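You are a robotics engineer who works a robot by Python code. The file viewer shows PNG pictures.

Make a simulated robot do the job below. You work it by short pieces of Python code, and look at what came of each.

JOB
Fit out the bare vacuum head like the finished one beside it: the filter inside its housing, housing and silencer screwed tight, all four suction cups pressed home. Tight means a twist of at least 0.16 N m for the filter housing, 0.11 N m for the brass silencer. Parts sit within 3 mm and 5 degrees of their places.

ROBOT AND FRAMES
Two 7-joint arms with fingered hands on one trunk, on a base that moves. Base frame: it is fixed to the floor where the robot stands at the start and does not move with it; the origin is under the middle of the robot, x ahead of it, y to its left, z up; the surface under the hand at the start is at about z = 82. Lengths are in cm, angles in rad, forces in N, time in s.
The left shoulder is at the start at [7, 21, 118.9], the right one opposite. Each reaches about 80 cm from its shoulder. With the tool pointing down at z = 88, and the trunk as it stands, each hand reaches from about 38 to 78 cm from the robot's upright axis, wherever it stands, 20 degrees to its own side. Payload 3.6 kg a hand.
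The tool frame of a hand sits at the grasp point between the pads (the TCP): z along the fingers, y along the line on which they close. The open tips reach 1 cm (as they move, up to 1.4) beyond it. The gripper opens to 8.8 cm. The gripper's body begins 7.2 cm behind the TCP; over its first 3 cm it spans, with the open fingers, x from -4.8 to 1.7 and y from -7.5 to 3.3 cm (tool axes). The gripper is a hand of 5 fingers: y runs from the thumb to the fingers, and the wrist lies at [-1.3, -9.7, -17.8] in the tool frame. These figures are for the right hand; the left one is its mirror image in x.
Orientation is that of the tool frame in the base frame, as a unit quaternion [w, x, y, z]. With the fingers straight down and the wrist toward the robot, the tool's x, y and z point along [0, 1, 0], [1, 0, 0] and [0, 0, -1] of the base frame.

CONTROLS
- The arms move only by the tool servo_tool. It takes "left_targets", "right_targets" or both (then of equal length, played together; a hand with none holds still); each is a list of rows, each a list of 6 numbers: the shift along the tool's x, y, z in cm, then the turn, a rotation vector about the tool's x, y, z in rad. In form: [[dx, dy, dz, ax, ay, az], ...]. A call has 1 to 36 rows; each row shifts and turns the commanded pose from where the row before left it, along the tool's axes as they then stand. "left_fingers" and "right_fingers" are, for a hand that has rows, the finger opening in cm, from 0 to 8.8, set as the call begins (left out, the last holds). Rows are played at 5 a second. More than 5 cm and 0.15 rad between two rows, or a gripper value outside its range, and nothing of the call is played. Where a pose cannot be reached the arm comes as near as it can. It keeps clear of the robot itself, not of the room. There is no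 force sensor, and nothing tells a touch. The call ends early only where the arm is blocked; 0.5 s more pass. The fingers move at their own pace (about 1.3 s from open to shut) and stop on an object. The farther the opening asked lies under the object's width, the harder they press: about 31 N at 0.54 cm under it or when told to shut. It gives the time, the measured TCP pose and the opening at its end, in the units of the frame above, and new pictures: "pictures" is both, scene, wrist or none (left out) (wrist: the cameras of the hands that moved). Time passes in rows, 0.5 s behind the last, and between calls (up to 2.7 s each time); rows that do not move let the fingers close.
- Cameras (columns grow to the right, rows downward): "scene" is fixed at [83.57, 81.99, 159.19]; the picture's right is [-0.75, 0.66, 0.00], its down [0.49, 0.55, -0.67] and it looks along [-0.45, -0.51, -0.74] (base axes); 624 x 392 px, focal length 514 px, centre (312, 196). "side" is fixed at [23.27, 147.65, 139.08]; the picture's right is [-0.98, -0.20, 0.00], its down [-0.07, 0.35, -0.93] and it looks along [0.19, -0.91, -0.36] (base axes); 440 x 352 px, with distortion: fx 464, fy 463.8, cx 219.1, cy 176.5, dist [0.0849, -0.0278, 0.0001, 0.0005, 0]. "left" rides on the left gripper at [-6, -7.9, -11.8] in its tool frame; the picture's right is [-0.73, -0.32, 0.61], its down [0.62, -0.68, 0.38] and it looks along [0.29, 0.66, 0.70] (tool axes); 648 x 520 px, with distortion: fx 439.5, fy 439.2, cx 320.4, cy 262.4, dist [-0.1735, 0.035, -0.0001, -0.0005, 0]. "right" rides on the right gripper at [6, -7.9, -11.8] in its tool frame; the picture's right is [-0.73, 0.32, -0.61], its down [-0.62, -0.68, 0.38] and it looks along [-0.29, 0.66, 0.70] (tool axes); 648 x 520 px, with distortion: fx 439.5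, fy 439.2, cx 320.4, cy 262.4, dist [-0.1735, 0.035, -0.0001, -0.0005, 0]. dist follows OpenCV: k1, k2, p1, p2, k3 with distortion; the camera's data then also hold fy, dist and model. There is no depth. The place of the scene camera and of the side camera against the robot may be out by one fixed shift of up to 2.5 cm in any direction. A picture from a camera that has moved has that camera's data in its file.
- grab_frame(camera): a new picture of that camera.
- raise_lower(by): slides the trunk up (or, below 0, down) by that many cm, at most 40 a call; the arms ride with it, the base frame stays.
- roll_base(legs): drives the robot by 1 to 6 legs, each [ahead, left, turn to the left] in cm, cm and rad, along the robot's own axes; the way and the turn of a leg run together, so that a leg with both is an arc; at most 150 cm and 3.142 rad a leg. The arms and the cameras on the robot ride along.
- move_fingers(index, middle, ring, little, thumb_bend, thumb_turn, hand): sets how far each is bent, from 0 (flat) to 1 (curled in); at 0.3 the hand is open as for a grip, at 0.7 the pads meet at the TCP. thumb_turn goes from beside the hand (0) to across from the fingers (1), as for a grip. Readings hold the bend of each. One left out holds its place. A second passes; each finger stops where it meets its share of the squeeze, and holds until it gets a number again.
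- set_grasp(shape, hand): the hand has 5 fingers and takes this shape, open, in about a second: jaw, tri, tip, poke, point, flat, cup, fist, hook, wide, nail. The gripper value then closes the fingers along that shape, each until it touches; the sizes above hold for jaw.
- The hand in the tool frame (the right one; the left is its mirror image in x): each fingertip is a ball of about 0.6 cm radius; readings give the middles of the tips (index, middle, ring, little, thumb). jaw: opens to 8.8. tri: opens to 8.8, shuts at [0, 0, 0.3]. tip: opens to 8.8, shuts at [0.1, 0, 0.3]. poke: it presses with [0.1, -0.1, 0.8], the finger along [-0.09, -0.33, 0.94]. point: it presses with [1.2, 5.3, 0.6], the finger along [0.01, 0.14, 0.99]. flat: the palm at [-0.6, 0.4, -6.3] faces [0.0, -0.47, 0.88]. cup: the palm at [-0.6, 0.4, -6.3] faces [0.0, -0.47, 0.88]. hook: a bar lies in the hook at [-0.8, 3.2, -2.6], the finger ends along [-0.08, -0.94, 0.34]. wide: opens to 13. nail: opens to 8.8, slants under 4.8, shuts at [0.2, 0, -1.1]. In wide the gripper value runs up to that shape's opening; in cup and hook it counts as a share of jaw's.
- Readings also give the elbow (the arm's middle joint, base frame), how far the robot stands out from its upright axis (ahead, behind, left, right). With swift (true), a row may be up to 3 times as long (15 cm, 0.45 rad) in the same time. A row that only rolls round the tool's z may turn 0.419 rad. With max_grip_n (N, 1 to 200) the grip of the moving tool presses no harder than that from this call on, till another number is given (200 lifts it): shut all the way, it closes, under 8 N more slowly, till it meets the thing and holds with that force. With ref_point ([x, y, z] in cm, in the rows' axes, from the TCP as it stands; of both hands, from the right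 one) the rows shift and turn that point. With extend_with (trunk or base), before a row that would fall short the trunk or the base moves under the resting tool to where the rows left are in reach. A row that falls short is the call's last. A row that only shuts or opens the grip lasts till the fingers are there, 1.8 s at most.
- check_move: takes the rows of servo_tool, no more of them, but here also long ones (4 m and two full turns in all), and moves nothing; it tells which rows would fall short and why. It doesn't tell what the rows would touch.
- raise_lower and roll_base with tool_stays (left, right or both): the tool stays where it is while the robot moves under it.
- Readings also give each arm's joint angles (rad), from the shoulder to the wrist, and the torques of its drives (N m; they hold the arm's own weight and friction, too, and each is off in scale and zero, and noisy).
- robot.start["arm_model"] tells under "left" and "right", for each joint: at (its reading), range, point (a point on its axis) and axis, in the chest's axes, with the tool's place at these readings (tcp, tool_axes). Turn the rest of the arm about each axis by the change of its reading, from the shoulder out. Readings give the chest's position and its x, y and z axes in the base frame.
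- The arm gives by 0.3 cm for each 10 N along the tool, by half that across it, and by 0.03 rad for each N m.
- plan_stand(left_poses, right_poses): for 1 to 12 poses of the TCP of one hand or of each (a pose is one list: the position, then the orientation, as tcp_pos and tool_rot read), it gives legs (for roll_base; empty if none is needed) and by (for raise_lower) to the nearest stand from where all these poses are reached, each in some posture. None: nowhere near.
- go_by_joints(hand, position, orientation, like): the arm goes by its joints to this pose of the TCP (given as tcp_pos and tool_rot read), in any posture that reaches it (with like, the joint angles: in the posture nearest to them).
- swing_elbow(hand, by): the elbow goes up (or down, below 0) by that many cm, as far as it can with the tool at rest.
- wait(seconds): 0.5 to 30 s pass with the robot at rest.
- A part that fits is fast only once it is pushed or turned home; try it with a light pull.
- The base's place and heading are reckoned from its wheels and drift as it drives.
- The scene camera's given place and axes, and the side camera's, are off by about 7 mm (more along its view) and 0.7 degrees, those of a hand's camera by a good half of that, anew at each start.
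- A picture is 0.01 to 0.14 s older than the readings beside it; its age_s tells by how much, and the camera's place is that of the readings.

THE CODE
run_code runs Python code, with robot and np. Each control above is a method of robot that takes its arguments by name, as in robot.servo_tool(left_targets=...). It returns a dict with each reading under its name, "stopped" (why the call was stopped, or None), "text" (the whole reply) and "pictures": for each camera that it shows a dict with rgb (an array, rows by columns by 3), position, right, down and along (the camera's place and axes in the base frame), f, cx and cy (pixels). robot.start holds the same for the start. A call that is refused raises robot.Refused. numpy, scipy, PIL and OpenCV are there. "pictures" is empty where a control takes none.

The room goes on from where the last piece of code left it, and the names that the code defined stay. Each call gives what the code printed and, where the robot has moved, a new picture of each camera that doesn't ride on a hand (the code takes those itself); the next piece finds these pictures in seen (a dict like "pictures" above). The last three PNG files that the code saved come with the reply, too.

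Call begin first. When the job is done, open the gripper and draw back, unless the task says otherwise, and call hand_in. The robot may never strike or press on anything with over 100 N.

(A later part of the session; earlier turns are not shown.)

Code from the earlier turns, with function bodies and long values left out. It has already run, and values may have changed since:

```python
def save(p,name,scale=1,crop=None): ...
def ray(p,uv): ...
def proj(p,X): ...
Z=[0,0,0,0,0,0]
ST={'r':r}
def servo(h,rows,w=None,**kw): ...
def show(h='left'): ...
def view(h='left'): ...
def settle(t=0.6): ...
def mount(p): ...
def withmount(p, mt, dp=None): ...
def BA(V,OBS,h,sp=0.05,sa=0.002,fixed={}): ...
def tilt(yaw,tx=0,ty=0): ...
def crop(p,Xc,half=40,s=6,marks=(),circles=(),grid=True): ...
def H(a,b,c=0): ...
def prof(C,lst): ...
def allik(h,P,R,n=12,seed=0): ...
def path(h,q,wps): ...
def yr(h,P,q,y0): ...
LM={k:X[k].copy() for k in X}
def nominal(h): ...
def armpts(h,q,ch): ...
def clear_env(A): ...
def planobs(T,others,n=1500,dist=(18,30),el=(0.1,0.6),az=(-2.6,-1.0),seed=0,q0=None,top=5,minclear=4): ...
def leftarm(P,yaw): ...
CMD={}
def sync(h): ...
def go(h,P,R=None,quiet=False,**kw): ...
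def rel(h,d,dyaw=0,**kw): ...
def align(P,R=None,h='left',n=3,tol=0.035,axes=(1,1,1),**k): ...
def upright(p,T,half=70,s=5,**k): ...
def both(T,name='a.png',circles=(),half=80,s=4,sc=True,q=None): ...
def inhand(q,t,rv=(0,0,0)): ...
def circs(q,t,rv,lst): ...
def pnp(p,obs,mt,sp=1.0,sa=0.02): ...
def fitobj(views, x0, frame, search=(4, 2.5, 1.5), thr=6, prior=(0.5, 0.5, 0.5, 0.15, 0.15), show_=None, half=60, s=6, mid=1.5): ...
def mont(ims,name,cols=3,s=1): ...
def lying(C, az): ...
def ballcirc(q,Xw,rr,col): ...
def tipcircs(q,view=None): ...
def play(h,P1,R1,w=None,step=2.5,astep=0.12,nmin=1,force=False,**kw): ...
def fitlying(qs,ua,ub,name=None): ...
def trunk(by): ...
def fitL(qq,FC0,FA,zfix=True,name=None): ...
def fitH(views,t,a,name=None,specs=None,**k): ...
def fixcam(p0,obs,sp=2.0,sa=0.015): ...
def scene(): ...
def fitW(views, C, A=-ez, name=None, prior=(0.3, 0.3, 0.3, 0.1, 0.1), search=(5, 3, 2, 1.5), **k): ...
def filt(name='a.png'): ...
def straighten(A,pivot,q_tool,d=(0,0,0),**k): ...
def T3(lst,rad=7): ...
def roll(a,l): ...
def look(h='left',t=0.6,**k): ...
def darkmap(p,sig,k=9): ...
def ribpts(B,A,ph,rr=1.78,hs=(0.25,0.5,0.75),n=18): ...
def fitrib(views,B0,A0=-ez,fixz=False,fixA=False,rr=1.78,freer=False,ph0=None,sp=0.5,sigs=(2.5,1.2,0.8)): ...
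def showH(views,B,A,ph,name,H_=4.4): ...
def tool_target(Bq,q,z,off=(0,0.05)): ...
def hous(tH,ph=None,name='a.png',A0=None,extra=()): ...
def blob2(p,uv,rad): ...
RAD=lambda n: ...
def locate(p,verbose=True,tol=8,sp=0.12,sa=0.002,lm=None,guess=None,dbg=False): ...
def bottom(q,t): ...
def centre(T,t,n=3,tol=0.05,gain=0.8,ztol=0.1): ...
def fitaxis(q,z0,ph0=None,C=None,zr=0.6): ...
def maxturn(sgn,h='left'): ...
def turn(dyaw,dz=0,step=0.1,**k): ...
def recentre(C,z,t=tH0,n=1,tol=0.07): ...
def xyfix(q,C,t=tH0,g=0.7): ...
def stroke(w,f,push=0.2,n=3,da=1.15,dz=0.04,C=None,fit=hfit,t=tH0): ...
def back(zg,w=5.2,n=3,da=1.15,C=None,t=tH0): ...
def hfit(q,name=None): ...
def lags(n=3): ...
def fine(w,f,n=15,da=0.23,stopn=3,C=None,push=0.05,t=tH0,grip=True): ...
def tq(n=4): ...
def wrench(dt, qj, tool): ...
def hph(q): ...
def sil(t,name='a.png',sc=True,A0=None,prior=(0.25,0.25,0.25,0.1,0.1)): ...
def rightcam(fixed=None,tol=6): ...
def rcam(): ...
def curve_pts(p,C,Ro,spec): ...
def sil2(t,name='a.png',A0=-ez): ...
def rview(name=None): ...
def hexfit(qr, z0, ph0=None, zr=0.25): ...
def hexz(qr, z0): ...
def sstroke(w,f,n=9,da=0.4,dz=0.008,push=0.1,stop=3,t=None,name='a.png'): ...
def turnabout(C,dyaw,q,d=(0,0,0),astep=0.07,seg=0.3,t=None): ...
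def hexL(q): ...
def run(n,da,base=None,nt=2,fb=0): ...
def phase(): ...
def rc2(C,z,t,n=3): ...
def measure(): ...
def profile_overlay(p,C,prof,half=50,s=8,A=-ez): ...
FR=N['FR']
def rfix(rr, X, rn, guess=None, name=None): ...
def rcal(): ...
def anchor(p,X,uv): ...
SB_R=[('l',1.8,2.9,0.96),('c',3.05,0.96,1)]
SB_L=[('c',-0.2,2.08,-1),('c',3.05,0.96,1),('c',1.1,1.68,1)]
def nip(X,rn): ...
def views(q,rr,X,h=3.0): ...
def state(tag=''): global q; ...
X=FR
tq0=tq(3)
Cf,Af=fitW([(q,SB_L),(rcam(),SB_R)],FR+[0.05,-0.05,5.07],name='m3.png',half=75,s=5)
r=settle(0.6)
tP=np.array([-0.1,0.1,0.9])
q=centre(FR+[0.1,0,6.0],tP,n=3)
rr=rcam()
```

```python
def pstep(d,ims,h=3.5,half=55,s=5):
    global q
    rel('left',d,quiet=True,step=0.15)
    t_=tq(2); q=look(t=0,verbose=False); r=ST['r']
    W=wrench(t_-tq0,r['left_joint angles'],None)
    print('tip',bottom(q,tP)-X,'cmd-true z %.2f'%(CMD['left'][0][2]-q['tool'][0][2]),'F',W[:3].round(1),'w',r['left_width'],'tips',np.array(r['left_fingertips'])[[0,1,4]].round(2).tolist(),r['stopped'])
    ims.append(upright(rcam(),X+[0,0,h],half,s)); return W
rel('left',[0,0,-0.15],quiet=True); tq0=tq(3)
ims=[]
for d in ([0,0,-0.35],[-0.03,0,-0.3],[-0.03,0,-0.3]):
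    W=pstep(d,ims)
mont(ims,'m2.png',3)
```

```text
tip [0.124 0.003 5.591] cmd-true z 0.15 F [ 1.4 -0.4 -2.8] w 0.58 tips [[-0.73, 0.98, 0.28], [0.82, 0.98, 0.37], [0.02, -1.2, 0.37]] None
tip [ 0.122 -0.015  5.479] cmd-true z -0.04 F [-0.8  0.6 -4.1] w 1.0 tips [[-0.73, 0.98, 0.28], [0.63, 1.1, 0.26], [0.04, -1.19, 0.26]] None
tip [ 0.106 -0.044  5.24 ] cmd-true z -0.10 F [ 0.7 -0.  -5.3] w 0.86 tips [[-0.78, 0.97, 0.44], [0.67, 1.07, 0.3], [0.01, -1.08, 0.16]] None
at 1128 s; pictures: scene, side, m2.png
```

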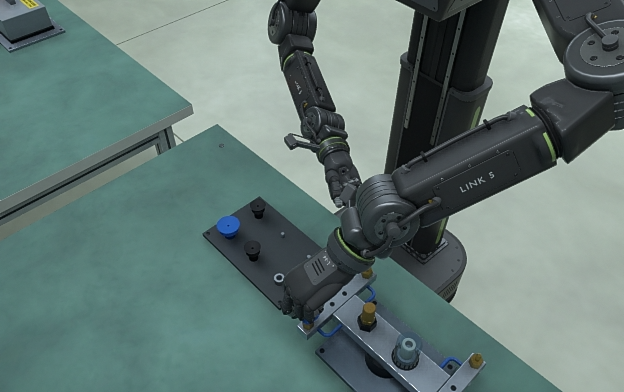

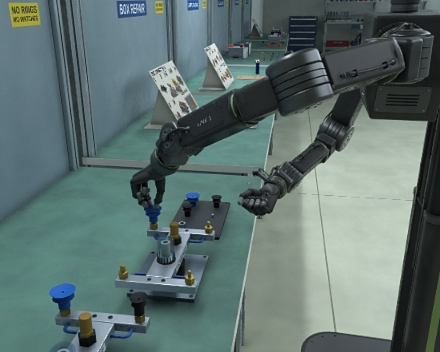

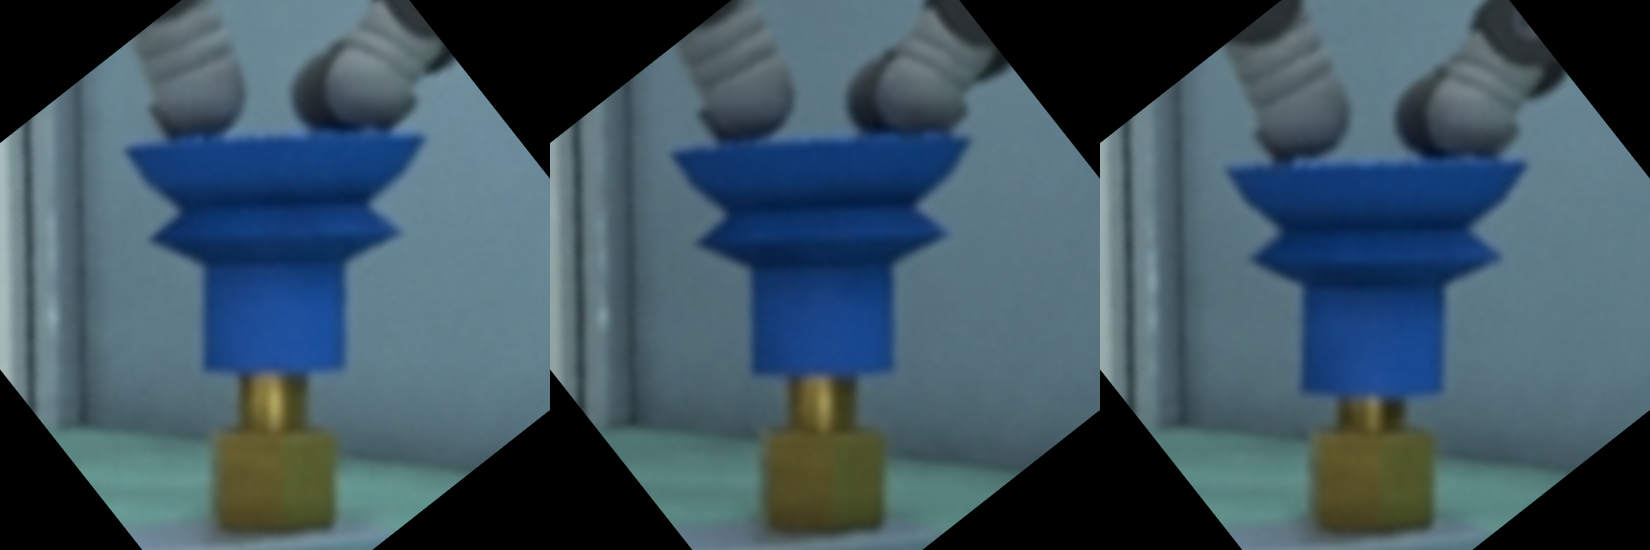

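```python
ims=[]
for i in range(4):
    W=pstep([0,0,-0.3],ims)
    if W[2]<-20: break
mont(ims,'m2.png',4)
```

```text
tip [ 0.072 -0.133  5.13 ] cmd-true z -0.29 F [ 0.1 -1.2 -9.2] w 0.75 tips [[-0.81, 1.0, 0.41], [0.7, 0.97, 0.38], [0.01, -1.08, 0.16]] None
tip [ 0.022 -0.08   4.796] cmd-true z -0.26 F [  2.4  -1.1 -11.4] w 0.92 tips [[-0.69, 1.06, 0.31], [0.69, 1.11, 0.28], [-0.01, -1.14, 0.23]] None
tip [ 0.029 -0.11   4.663] cmd-true z -0.42 F [ -0.1  -0.8 -11.5] w 0.74 tips [[-0.74, 1.05, 0.33], [0.73, 1.08, 0.38], [0.04, -1.07, 0.35]] None
tip [ 0.123 -0.147  4.686] cmd-true z -0.75 F [  0.   -0.3 -17.2] w 0.71 tips [[-0.74, 0.91, 0.25], [0.66, 0.86, 0.3], [-0.03, -0.67, 0.23]] None
at 1137 s; pictures: scene, side, m2.png
```

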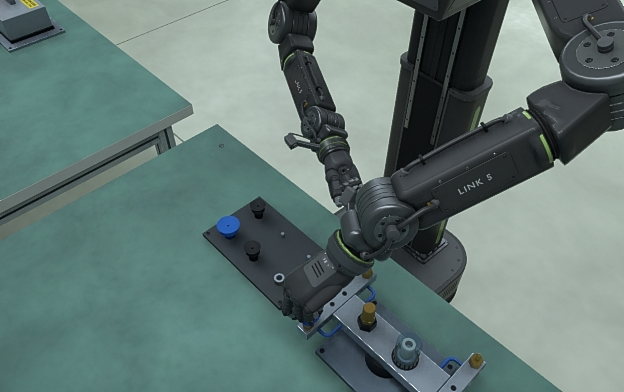

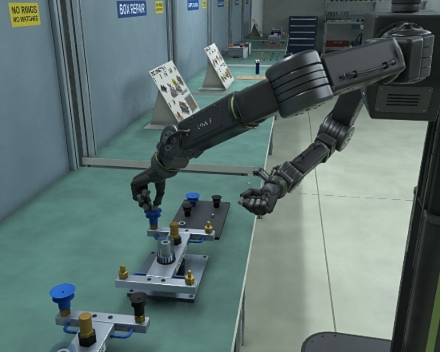

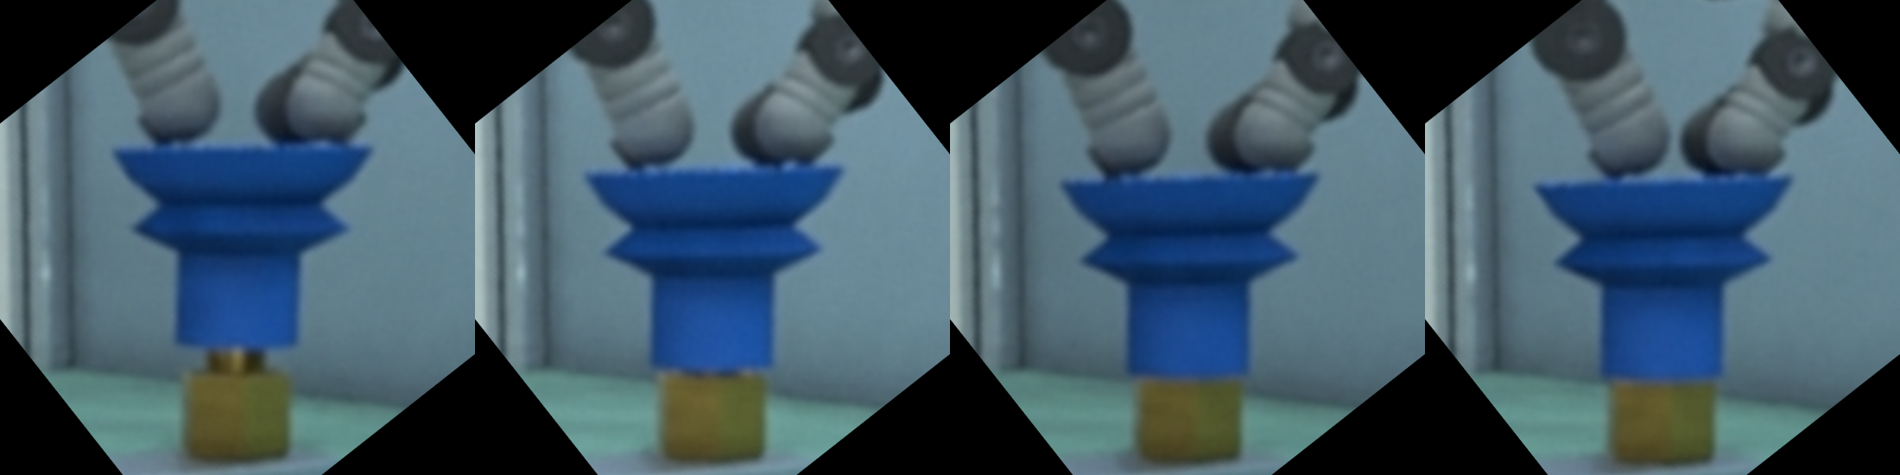

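```python
ims=[]
W=pstep([-0.05,0.05,-0.25],ims)
rel('left',[0,0,1.2],quiet=True,step=0.4); rel('left',[0,0,2.3],quiet=True)
servo('left',[Z]*6,w=5.8)
q=look(); rr=rcam(); ims.append(upright(rr,X+[0,0,3.5],55,5))
Cf,Af=fitW([(q,SB_L),(rr,SB_R[:1]+[('c',-0.2,2.08,-1)])],FR+[0,0,4.3],name='m3.png',half=75,s=5)
bb=blob2(q,proj(q,FR+[0,0,4.25]),14); o,d=ray(q,bb[0]); s_=(FR[:2]-o[:2])@d[:2]/(d[:2]@d[:2]); print('dot on axis',o+s_*d-FR)
print(Cf-FR,Af); mont(ims,'m2.png',4)
```

```text
tip [ 0.1   -0.22   4.732] cmd-true z -1.04 F [ -0.9   0.1 -23.2] w 1.0 tips [[-0.83, 1.21, 0.43], [0.73, 1.22, 0.39], [0.01, -1.24, 0.33]] None
 loc left ['b1', 'h1', 'h2'] 0.07 dp [-0.039 -0.072 -0.061] tool [59.268 54.185 96.039] z [-0.003 -0.009] yaw -0.306
 fit [ 0.005 -0.043 -0.045 -0.007 -0.013] n 66 inl 63 med px 0.14
dot on axis [-0.001  0.003  4.188]
[-0.043  0.005  4.345] [ 0.007 -0.013 -1.   ]
at 1143 s; pictures: scene, side, m3.png, m2.png
```

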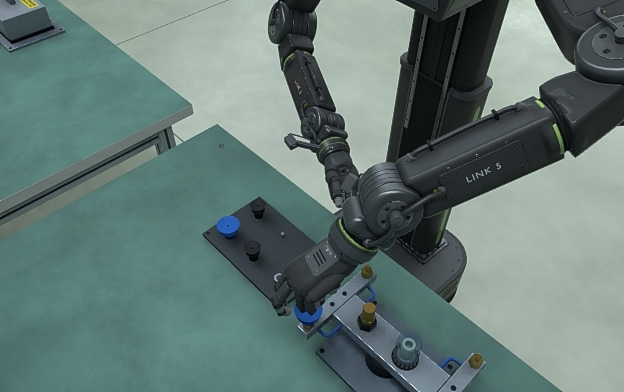

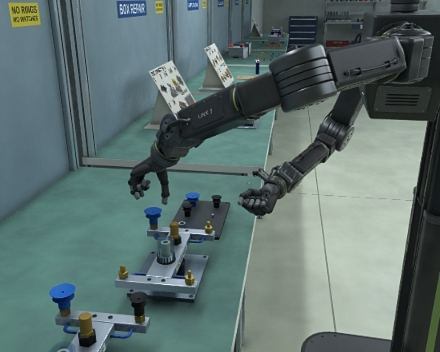

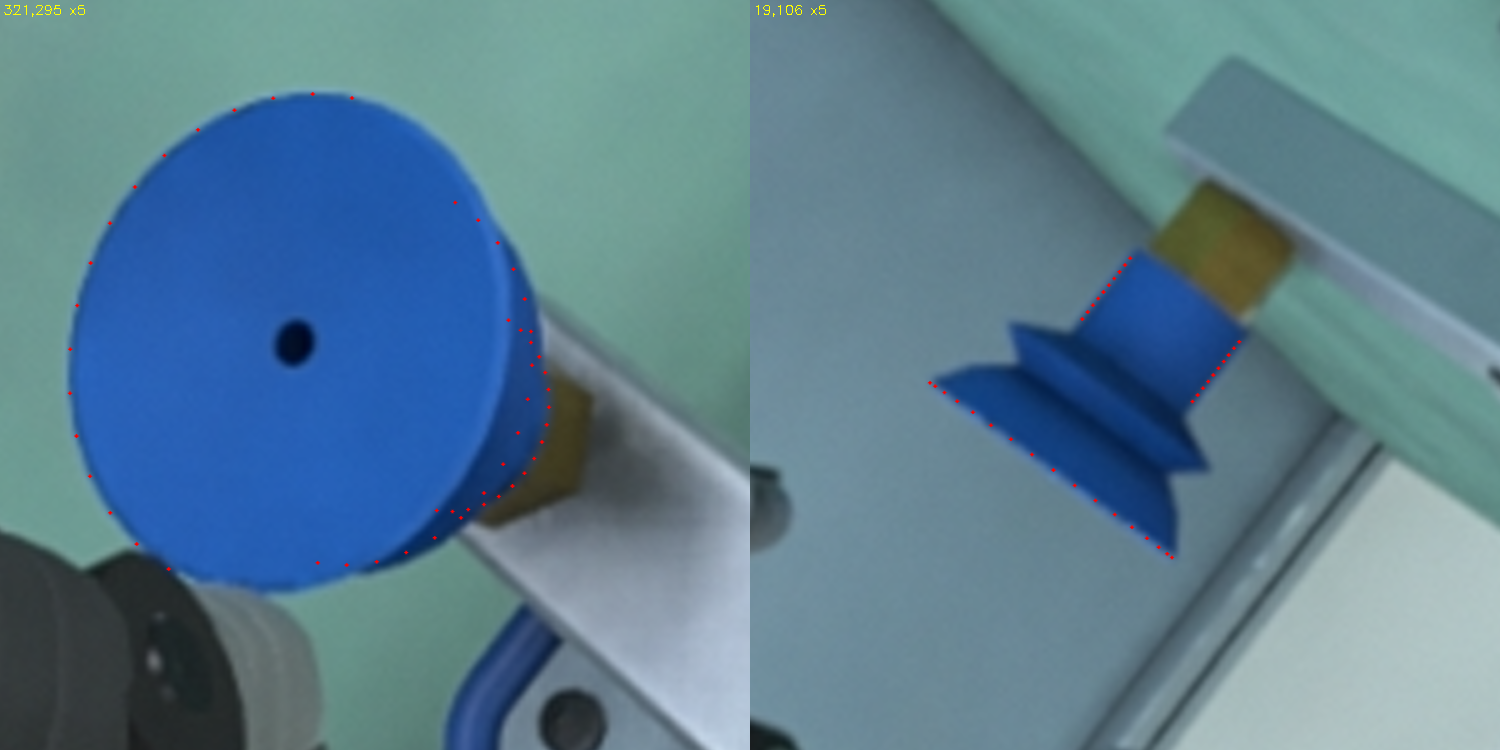

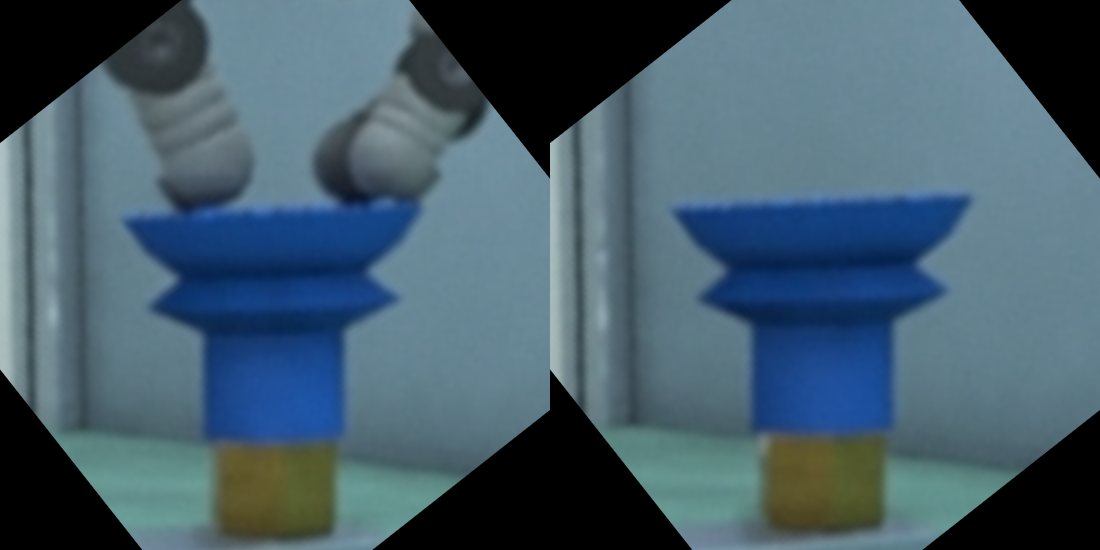

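```python
tC=np.array([-0.12,0.12,0])
rel('left',[0,0,-3.0],quiet=True,step=0.6)
q=centre(FR+[0,0,3.85],tC,n=2)
servo('left',[Z]*5,w=4.3,max_grip_n=7); servo('left',[Z]*4,w=3.6); servo('left',[Z]*5,w=2.8); r=settle(0.6); print(r['left_width'])
tq0=tq(3); ims=[upright(rcam(),X+[0,0,3.5],55,5)]
for i in range(2): W=pstep([0,0,0.15],ims)
rel('left',[0,0,-0.3],quiet=True,step=0.15)
servo('left',[Z]*4,w=3.8);servo('left',[Z]*5,w=5.8); settle(0.5); ims.append(upright(rcam(),X+[0,0,3.5],55,5))
mont(ims,'m2.png',4)
```

```text
err [ 0.005 -0.059 -1.251] n 3
  err [ 0.075  0.115 -0.078] n 3
  err [-0.041 -0.01   0.019] n 2
2.9
tip [-0.047  0.041  2.954] cmd-true z 0.32 F [-0.5  0.3  1.9] w 2.99 tips [[-0.68, 2.05, 0.33], [0.68, 1.88, 0.27], [-0.1, -2.09, 0.21]] None
tip [-0.066  0.058  3.045] cmd-true z 0.38 F [-0.9  0.8  5.3] w 2.96 tips [[-0.68, 2.05, 0.33], [0.68, 1.88, 0.27], [-0.1, -2.09, 0.21]] None
at 1163 s; pictures: scene, side, m2.png
```

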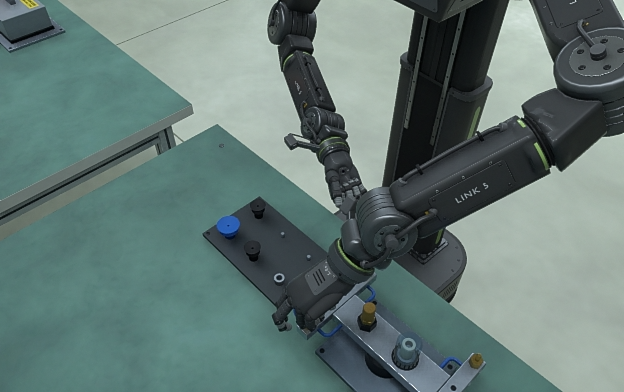

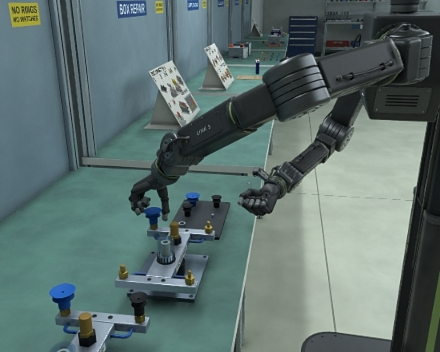

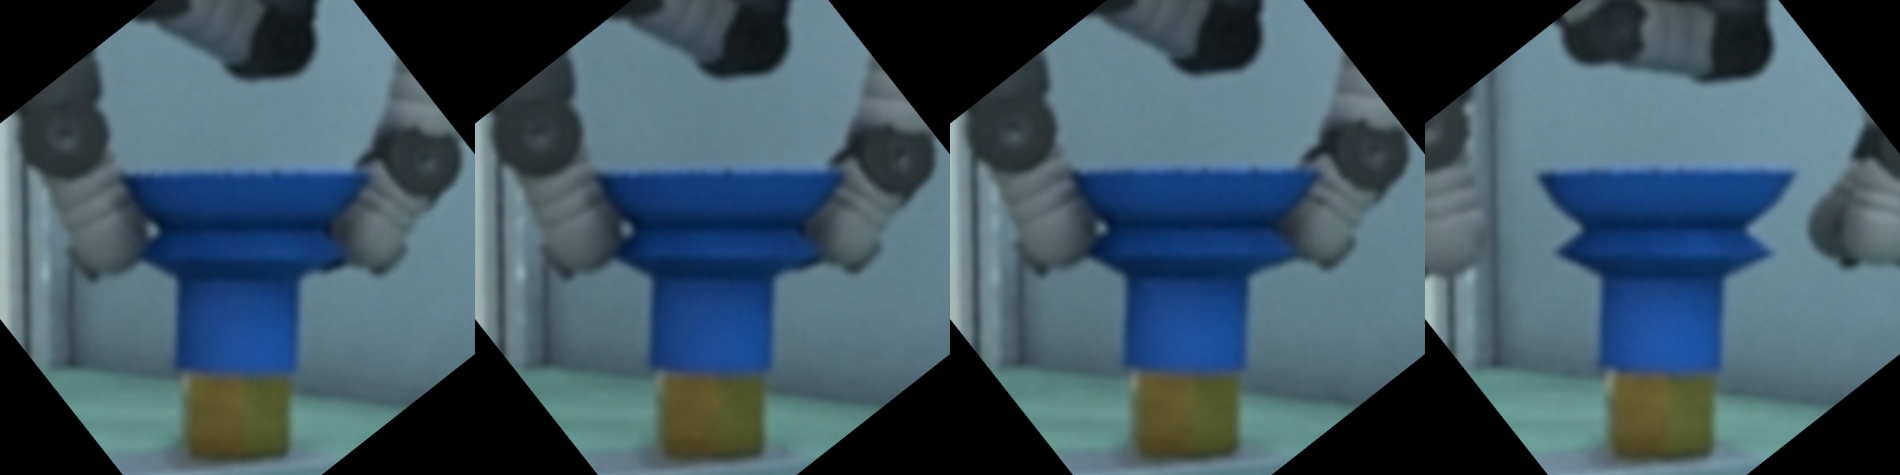

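```python
def presscup(X_,top,w=0.9,off=(0,0),Fmax=20,nmax=10,first=0.35):
    global X,tq0,q
    X=X_
    servo('left',[Z]*8,w=2.0,max_grip_n=31); servo('left',[Z]*5,w=w); r=settle(0.5)
    q=look(t=0,verbose=False); e=X+[off[0],off[1],top+0.9]-bottom(q,tP); assert np.abs(e[:2]).max()<1 and -3.5<e[2]<0.3, e
    rel('left',e,quiet=True,step=0.6)
    q=centre(X+[off[0],off[1],top+0.9],tP,n=3)
    rel('left',[0,0,-0.2],quiet=True); tq0=tq(3); ims=[]
    for i in range(nmax):
        q_=bottom(q,tP)-X; c=np.clip(-0.4*q_[:2],-0.06,0.06) if i>1 else np.zeros(2)
        W=pstep([c[0],c[1],-0.3],ims)
        if W[2]<-Fmax or CMD['left'][0][2]-q['tool'][0][2]<-1.3: break
    return ims
def liftoff(w=5.8):
    rel('left',[0,0,1.2],quiet=True,step=0.4); rel('left',[0,0,2.3],quiet=True); servo('left',[Z]*6,w=w)
def dotaxis(q,X,h=4.22):
    bb=blob2(q,proj(q,X+[0,0,h]),12); o,d=ray(q,bb[0]); s_=(X[:2]-o[:2])@d[:2]/(d[:2]@d[:2]); return o+s_*d-X
rel('left',[0,0,4.2],quiet=True,step=1.0)
ims=presscup(FR,4.3,Fmax=18)
liftoff(); q=look(); rr=rcam(); ims.append(upright(rr,X+[0,0,3.5],55,5))
Cf,Af=fitW([(q,SB_L),(rr,SB_R[:1]+[('c',-0.2,2.08,-1)])],FR+[0,0,4.3],name='m3.png',half=75,s=5)
print(dotaxis(q,FR),Cf-FR,Af); mont(ims,'m2.png',4)
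```

```text
err [-0.043 -0.041  0.029] n 3
tip [0.075 0.029 4.665] cmd-true z 0.11 F [-0.1  0.  -4.2] w 0.87 tips [[-0.68, 1.01, 0.31], [0.78, 1.01, 0.29], [0.0, -1.08, 0.26]] None
tip [ 0.294 -0.01   4.456] cmd-true z 0.02 F [ 0.3  0.8 -7.3] w 0.72 tips [[-0.72, 0.62, 0.23], [0.76, 0.58, 0.17], [0.0, -0.28, 0.01]] None
tip [ 0.199 -0.025  4.586] cmd-true z -0.41 F [ -1.7  -0.8 -14.3] w 0.73 tips [[-0.73, 1.08, 0.35], [0.74, 1.09, 0.36], [0.06, -0.99, 0.4]] None
tip [ 0.153 -0.059  4.586] cmd-true z -0.71 F [ -0.8  -0.1 -21.8] w 1.2 tips [[-0.81, 1.11, 0.39], [0.68, 1.09, 0.29], [-0.08, -1.32, 0.14]] None
 loc left ['b1', 'h1', 'h2'] 0.12 dp [-0.011 -0.107  0.035] tool [59.242 54.316 96.077] z [-0.001 -0.009] yaw -0.306
 fit [ 0.    -0.058 -0.026 -0.008 -0.007] n 67 inl 65 med px 0.13
[-0.002  0.006  4.153] [-0.058  0.     4.326] [ 0.008 -0.007 -1.   ]
at 1187 s; pictures: scene, side, m3.png, m2.png
```

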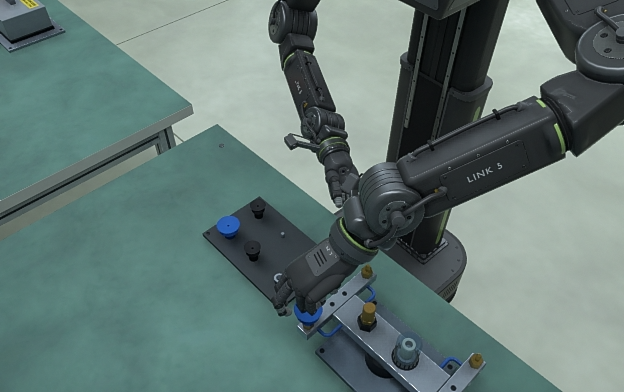

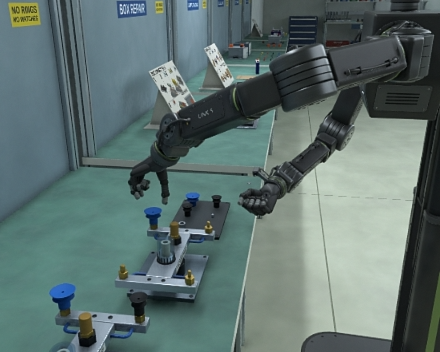

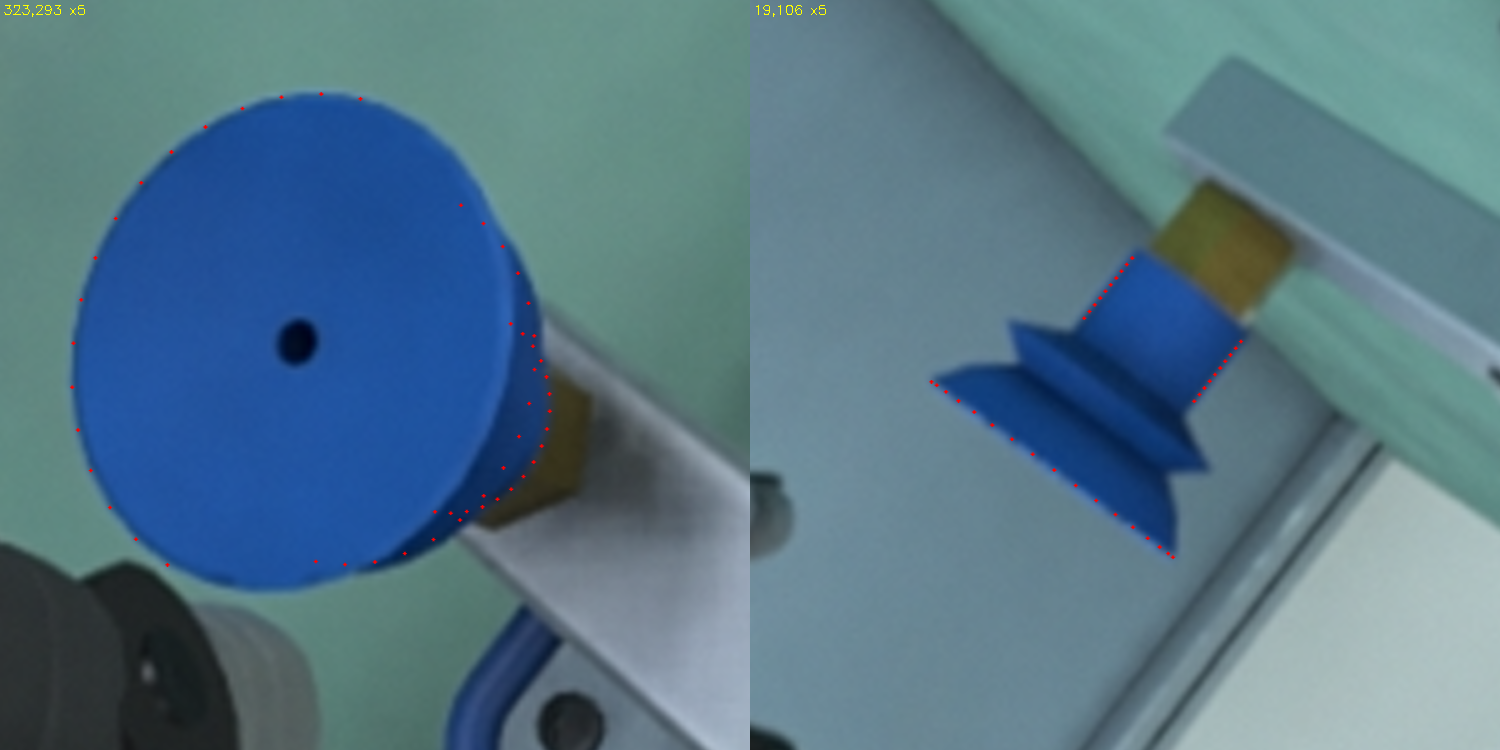

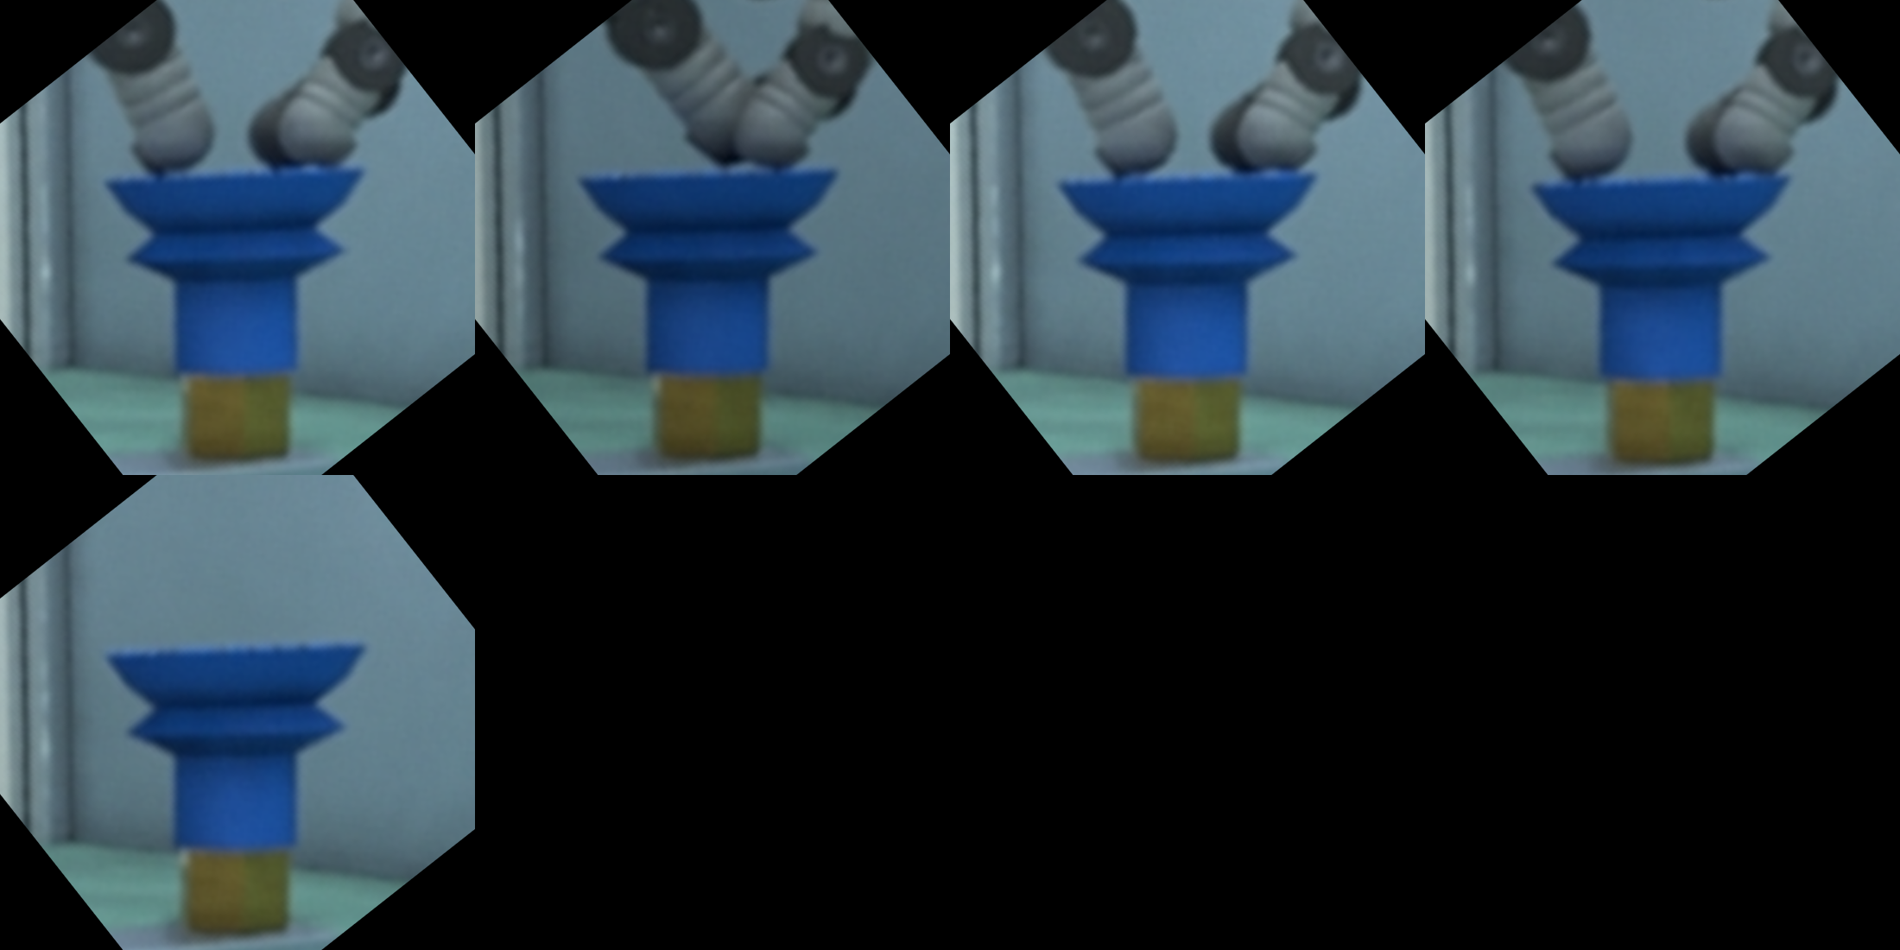

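```python
LM['cFR']=FR+[0,0,4.2]
print(RAD('bA'),RAD('kA'),RAD('cFR'),RAD('h1'))
del LM['cFR']
ROBS=(CMD['right'][0].copy(),CMD['right'][1].copy())
go('right',[34,40,92.7],step=2)
C=LM['bA'].copy()
go('left',[C[0]+1,C[1]+10,97],-0.3,w=5.8,max_grip_n=7)
go('left',[C[0],C[1],93],-0.3)
q=look(); save(q,'l.png')
```

```text
0.18 0.18 0.18 0.4
right t 1187.6 P [33.93 40.02 92.84] yaw 1.215 zaxis [0.387 0.774 0.501] w 0.02 stop None
left t 1189.9 P [57.34 38.6  97.17] yaw -0.307 zaxis [-0.001 -0.008 -1.   ] w 5.94 stop None
left t 1191.5 P [56.28 28.44 92.98] yaw -0.307 zaxis [-0.001 -0.006 -1.   ] w 5.93 stop None
 loc left ['bA', 'kA', 'kB'] 0.55 dp [-0.031  0.071 -0.022] tool [56.302 28.364 93.007] z [-0.002 -0.007] yaw -0.301
at 1192 s; pictures: scene, side, l.png
```

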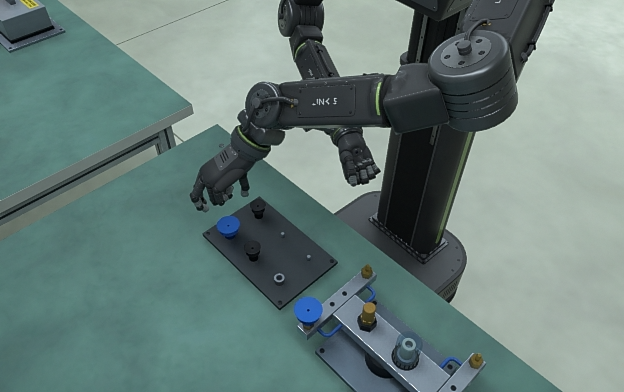

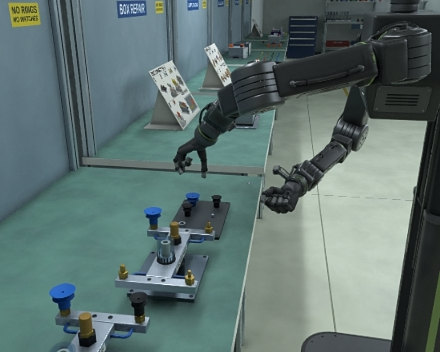

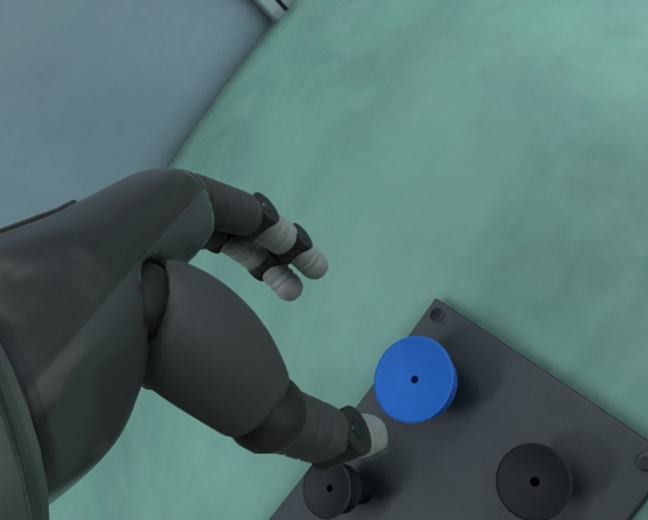

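```python
tC=np.array([-0.1,0.12,0])
go('left',[C[0]+0.15,C[1]+0.1,88.6],-0.3,w=5.5)
q=centre([C[0],C[1],88.5],tC)
rel('left',[0,0,-1.8],step=0.6,quiet=True)
q=centre([C[0],C[1],86.7],tC,n=1)
rel('left',[0,0,-1.5],step=0.5,quiet=True)
q=centre([C[0],C[1],85.17],tC,n=2); show('left')
mont([q['rgb'],upright(scene(),C-[0,0,1],32,8)],'m.png',3)
```

```text
left t 1193.0 P [56.54 28.52 88.67] yaw -0.305 zaxis [-0.004 -0.008 -1.   ] w 5.63 stop None
  err [ 0.015  0.071 -0.161] n 3
  err [-0.082  0.044  0.015] n 3
  err [ 0.02   0.097 -0.011] n 3
  err [ 0.003 -0.147  0.066] n 3
  err [ 0.095 -0.038 -0.116] n 3
  err [0.081 0.042 0.003] n 2
  err [-0.007  0.115 -0.039] n 2
  err [-0.246 -0.177 -0.172] n 0
  err [0.155 0.077 0.171] n 3
left t 1202.9 P [56.39 28.45 85.03] yaw -0.308 zaxis [-0.003 -0.01  -1.   ] w 5.65 stop None
at 1203 s; pictures: scene, side, m.png
```

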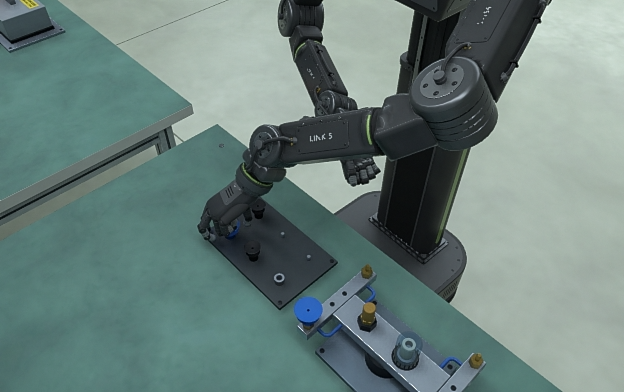

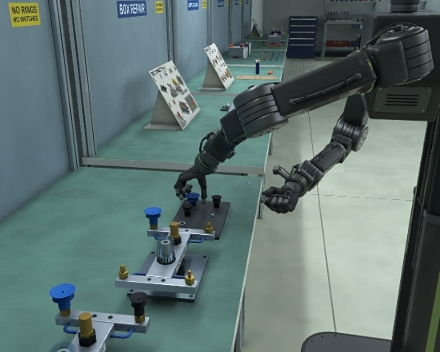

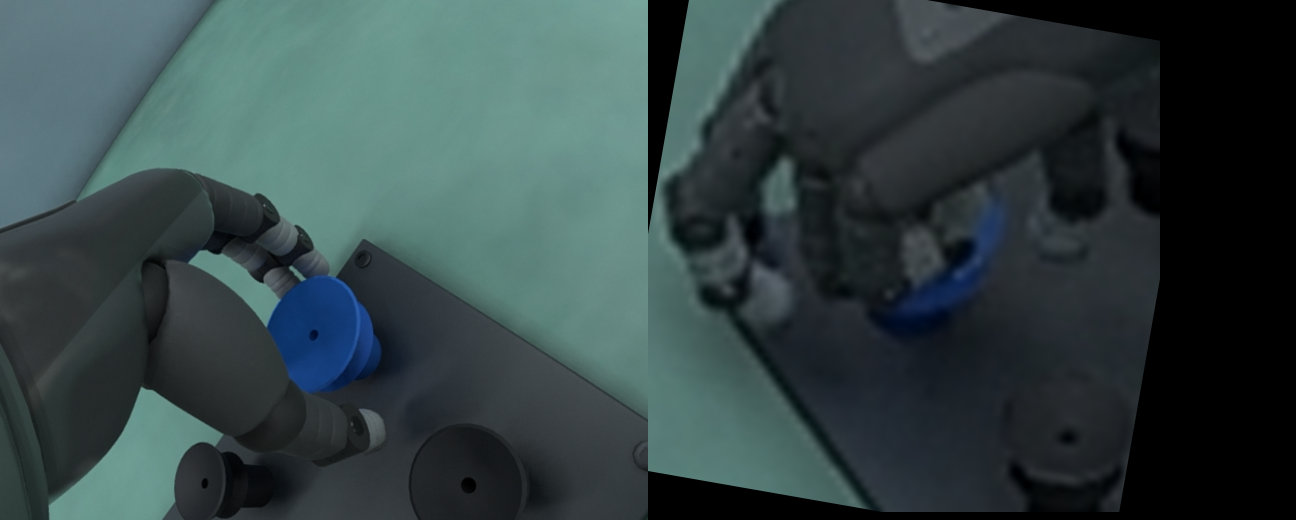

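```python
def centre(T,t,n=3,tol=0.05,gain=0.8,ztol=0.1):
    for i in range(n+1):
        for k in range(3):
            q=look(t=0.5,verbose=False)
            if q['nobs']>=2: break
        e=np.array(T)-bottom(q,t);print('  err',e,'n',q['nobs'])
        if q['nobs']<1: print('no landmarks');break
        if i==n or (np.abs(e[:2]).max()<tol and abs(e[2])<ztol):break
        if np.abs(e).max()>1.5: print('too big');break
        rel('left',e*gain,quiet=True,step=0.3)
    return q
q=centre([C[0],C[1],85.17],tC,n=3,tol=0.07)
bb=blob2(q,proj(q,C),14); print(bb)
LM.pop('bA')
ims=[]
for w in (4.3,3.7,3.3):
    servo('left',[Z]*4,w=w,max_grip_n=7); r=settle(0.5); print(w,r['left_width'],np.array(r['left_fingertips'])[[0,1,4]].tolist())
    q=look(t=0); ims.append(crop(q,(330,340),90,3)); print(blob2(q,bb[0],14))
mont(ims,'m.png',3)
```

```text
err [0.199 0.078 0.125] n 2
  err [-0.05   0.039  0.032] n 3
(array([319.505, 338.217]), 72.125, 0.9982508635647426)
4.3 4.31 [[-0.7, 2.67, 0.33], [0.73, 2.79, 0.21], [-0.04, -2.86, 0.24]]
 loc left ['kA', 'kB'] 0.58 dp [-0.03  -0.057 -0.037] tool [56.549 28.457 85.149] z [-0.003 -0.007] yaw -0.300
(array([319.442, 338.022]), 73.46875, 0.9979447620992937)
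3.7 3.77 [[-0.66, 2.48, 0.35], [0.81, 2.38, 0.26], [-0.04, -2.47, 0.2]]
 loc left ['kA', 'kB'] 0.59 dp [-0.028 -0.057 -0.037] tool [56.55  28.457 85.149] z [-0.003 -0.007] yaw -0.299
(array([318.748, 335.417]), 70.40625, 0.9969489919950806)
3.3 3.34 [[-0.69, 2.2, 0.3], [0.78, 2.29, 0.19], [0.01, -2.43, 0.31]]
 loc left ['kA', 'kB'] 0.59 dp [-0.038 -0.061 -0.036] tool [56.541 28.461 85.16 ] z [-0.003 -0.007] yaw -0.299
(array([318.706, 334.516]), 73.0, 0.9965920885209779)
at 1210 s; pictures: scene, side, m.png
```

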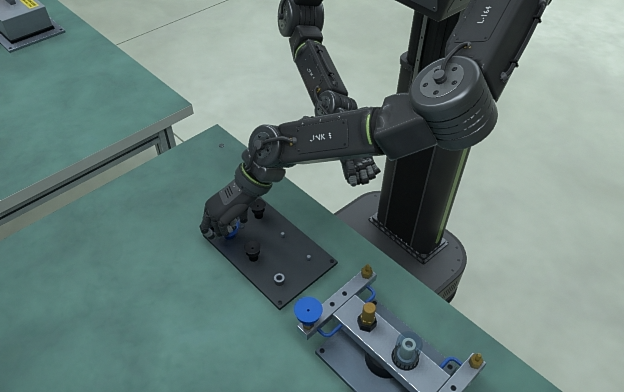

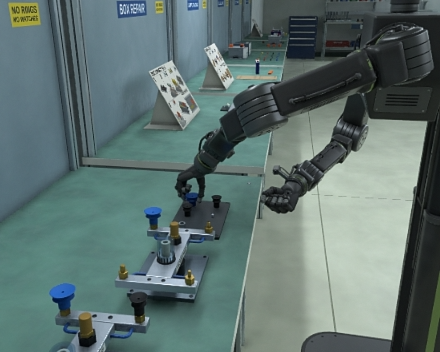

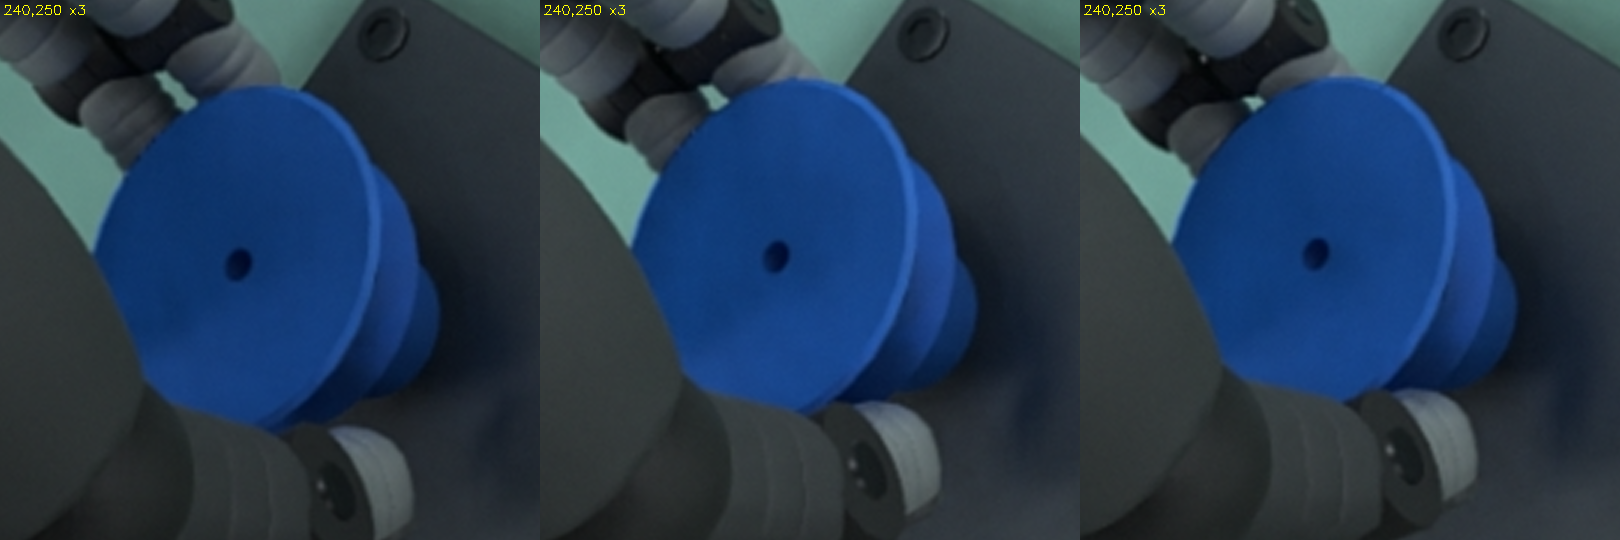

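```python
servo('left',[Z]*4,w=2.9,max_grip_n=7); r=settle(0.6); print(r['left_width'],np.array(r['left_fingertips'])[[0,1,4]].tolist())
q=look(t=0); b=blob2(q,np.array([320,334.]),14); print(b); ims=[crop(q,(330,340),90,3)]
rel('left',[0,0,0.5],step=0.25,quiet=True); q=look(); b=blob2(q,b[0],14); print(b,ST['r']['left_width']); ims.append(crop(q,(330,340),90,3))
mont(ims,'m.png',3)
```

```text
3.03 [[-0.63, 2.1, 0.31], [0.78, 1.88, 0.33], [0.01, -2.13, 0.23]]
 loc left ['kA', 'kB'] 0.59 dp [-0.032 -0.059 -0.036] tool [56.511 28.473 85.213] z [-0.002 -0.007] yaw -0.300
(array([318.299, 332.304]), 66.15625, 0.9982778170790523)
 loc left ['kA', 'kB'] 0.57 dp [-0.051  0.009 -0.062] tool [56.463 28.512 85.645] z [-0.002 -0.009] yaw -0.299
(array([320.066, 331.939]), 64.625, 0.9971659104969357) 2.95
at 1214 s; pictures: scene, side, m.png
```

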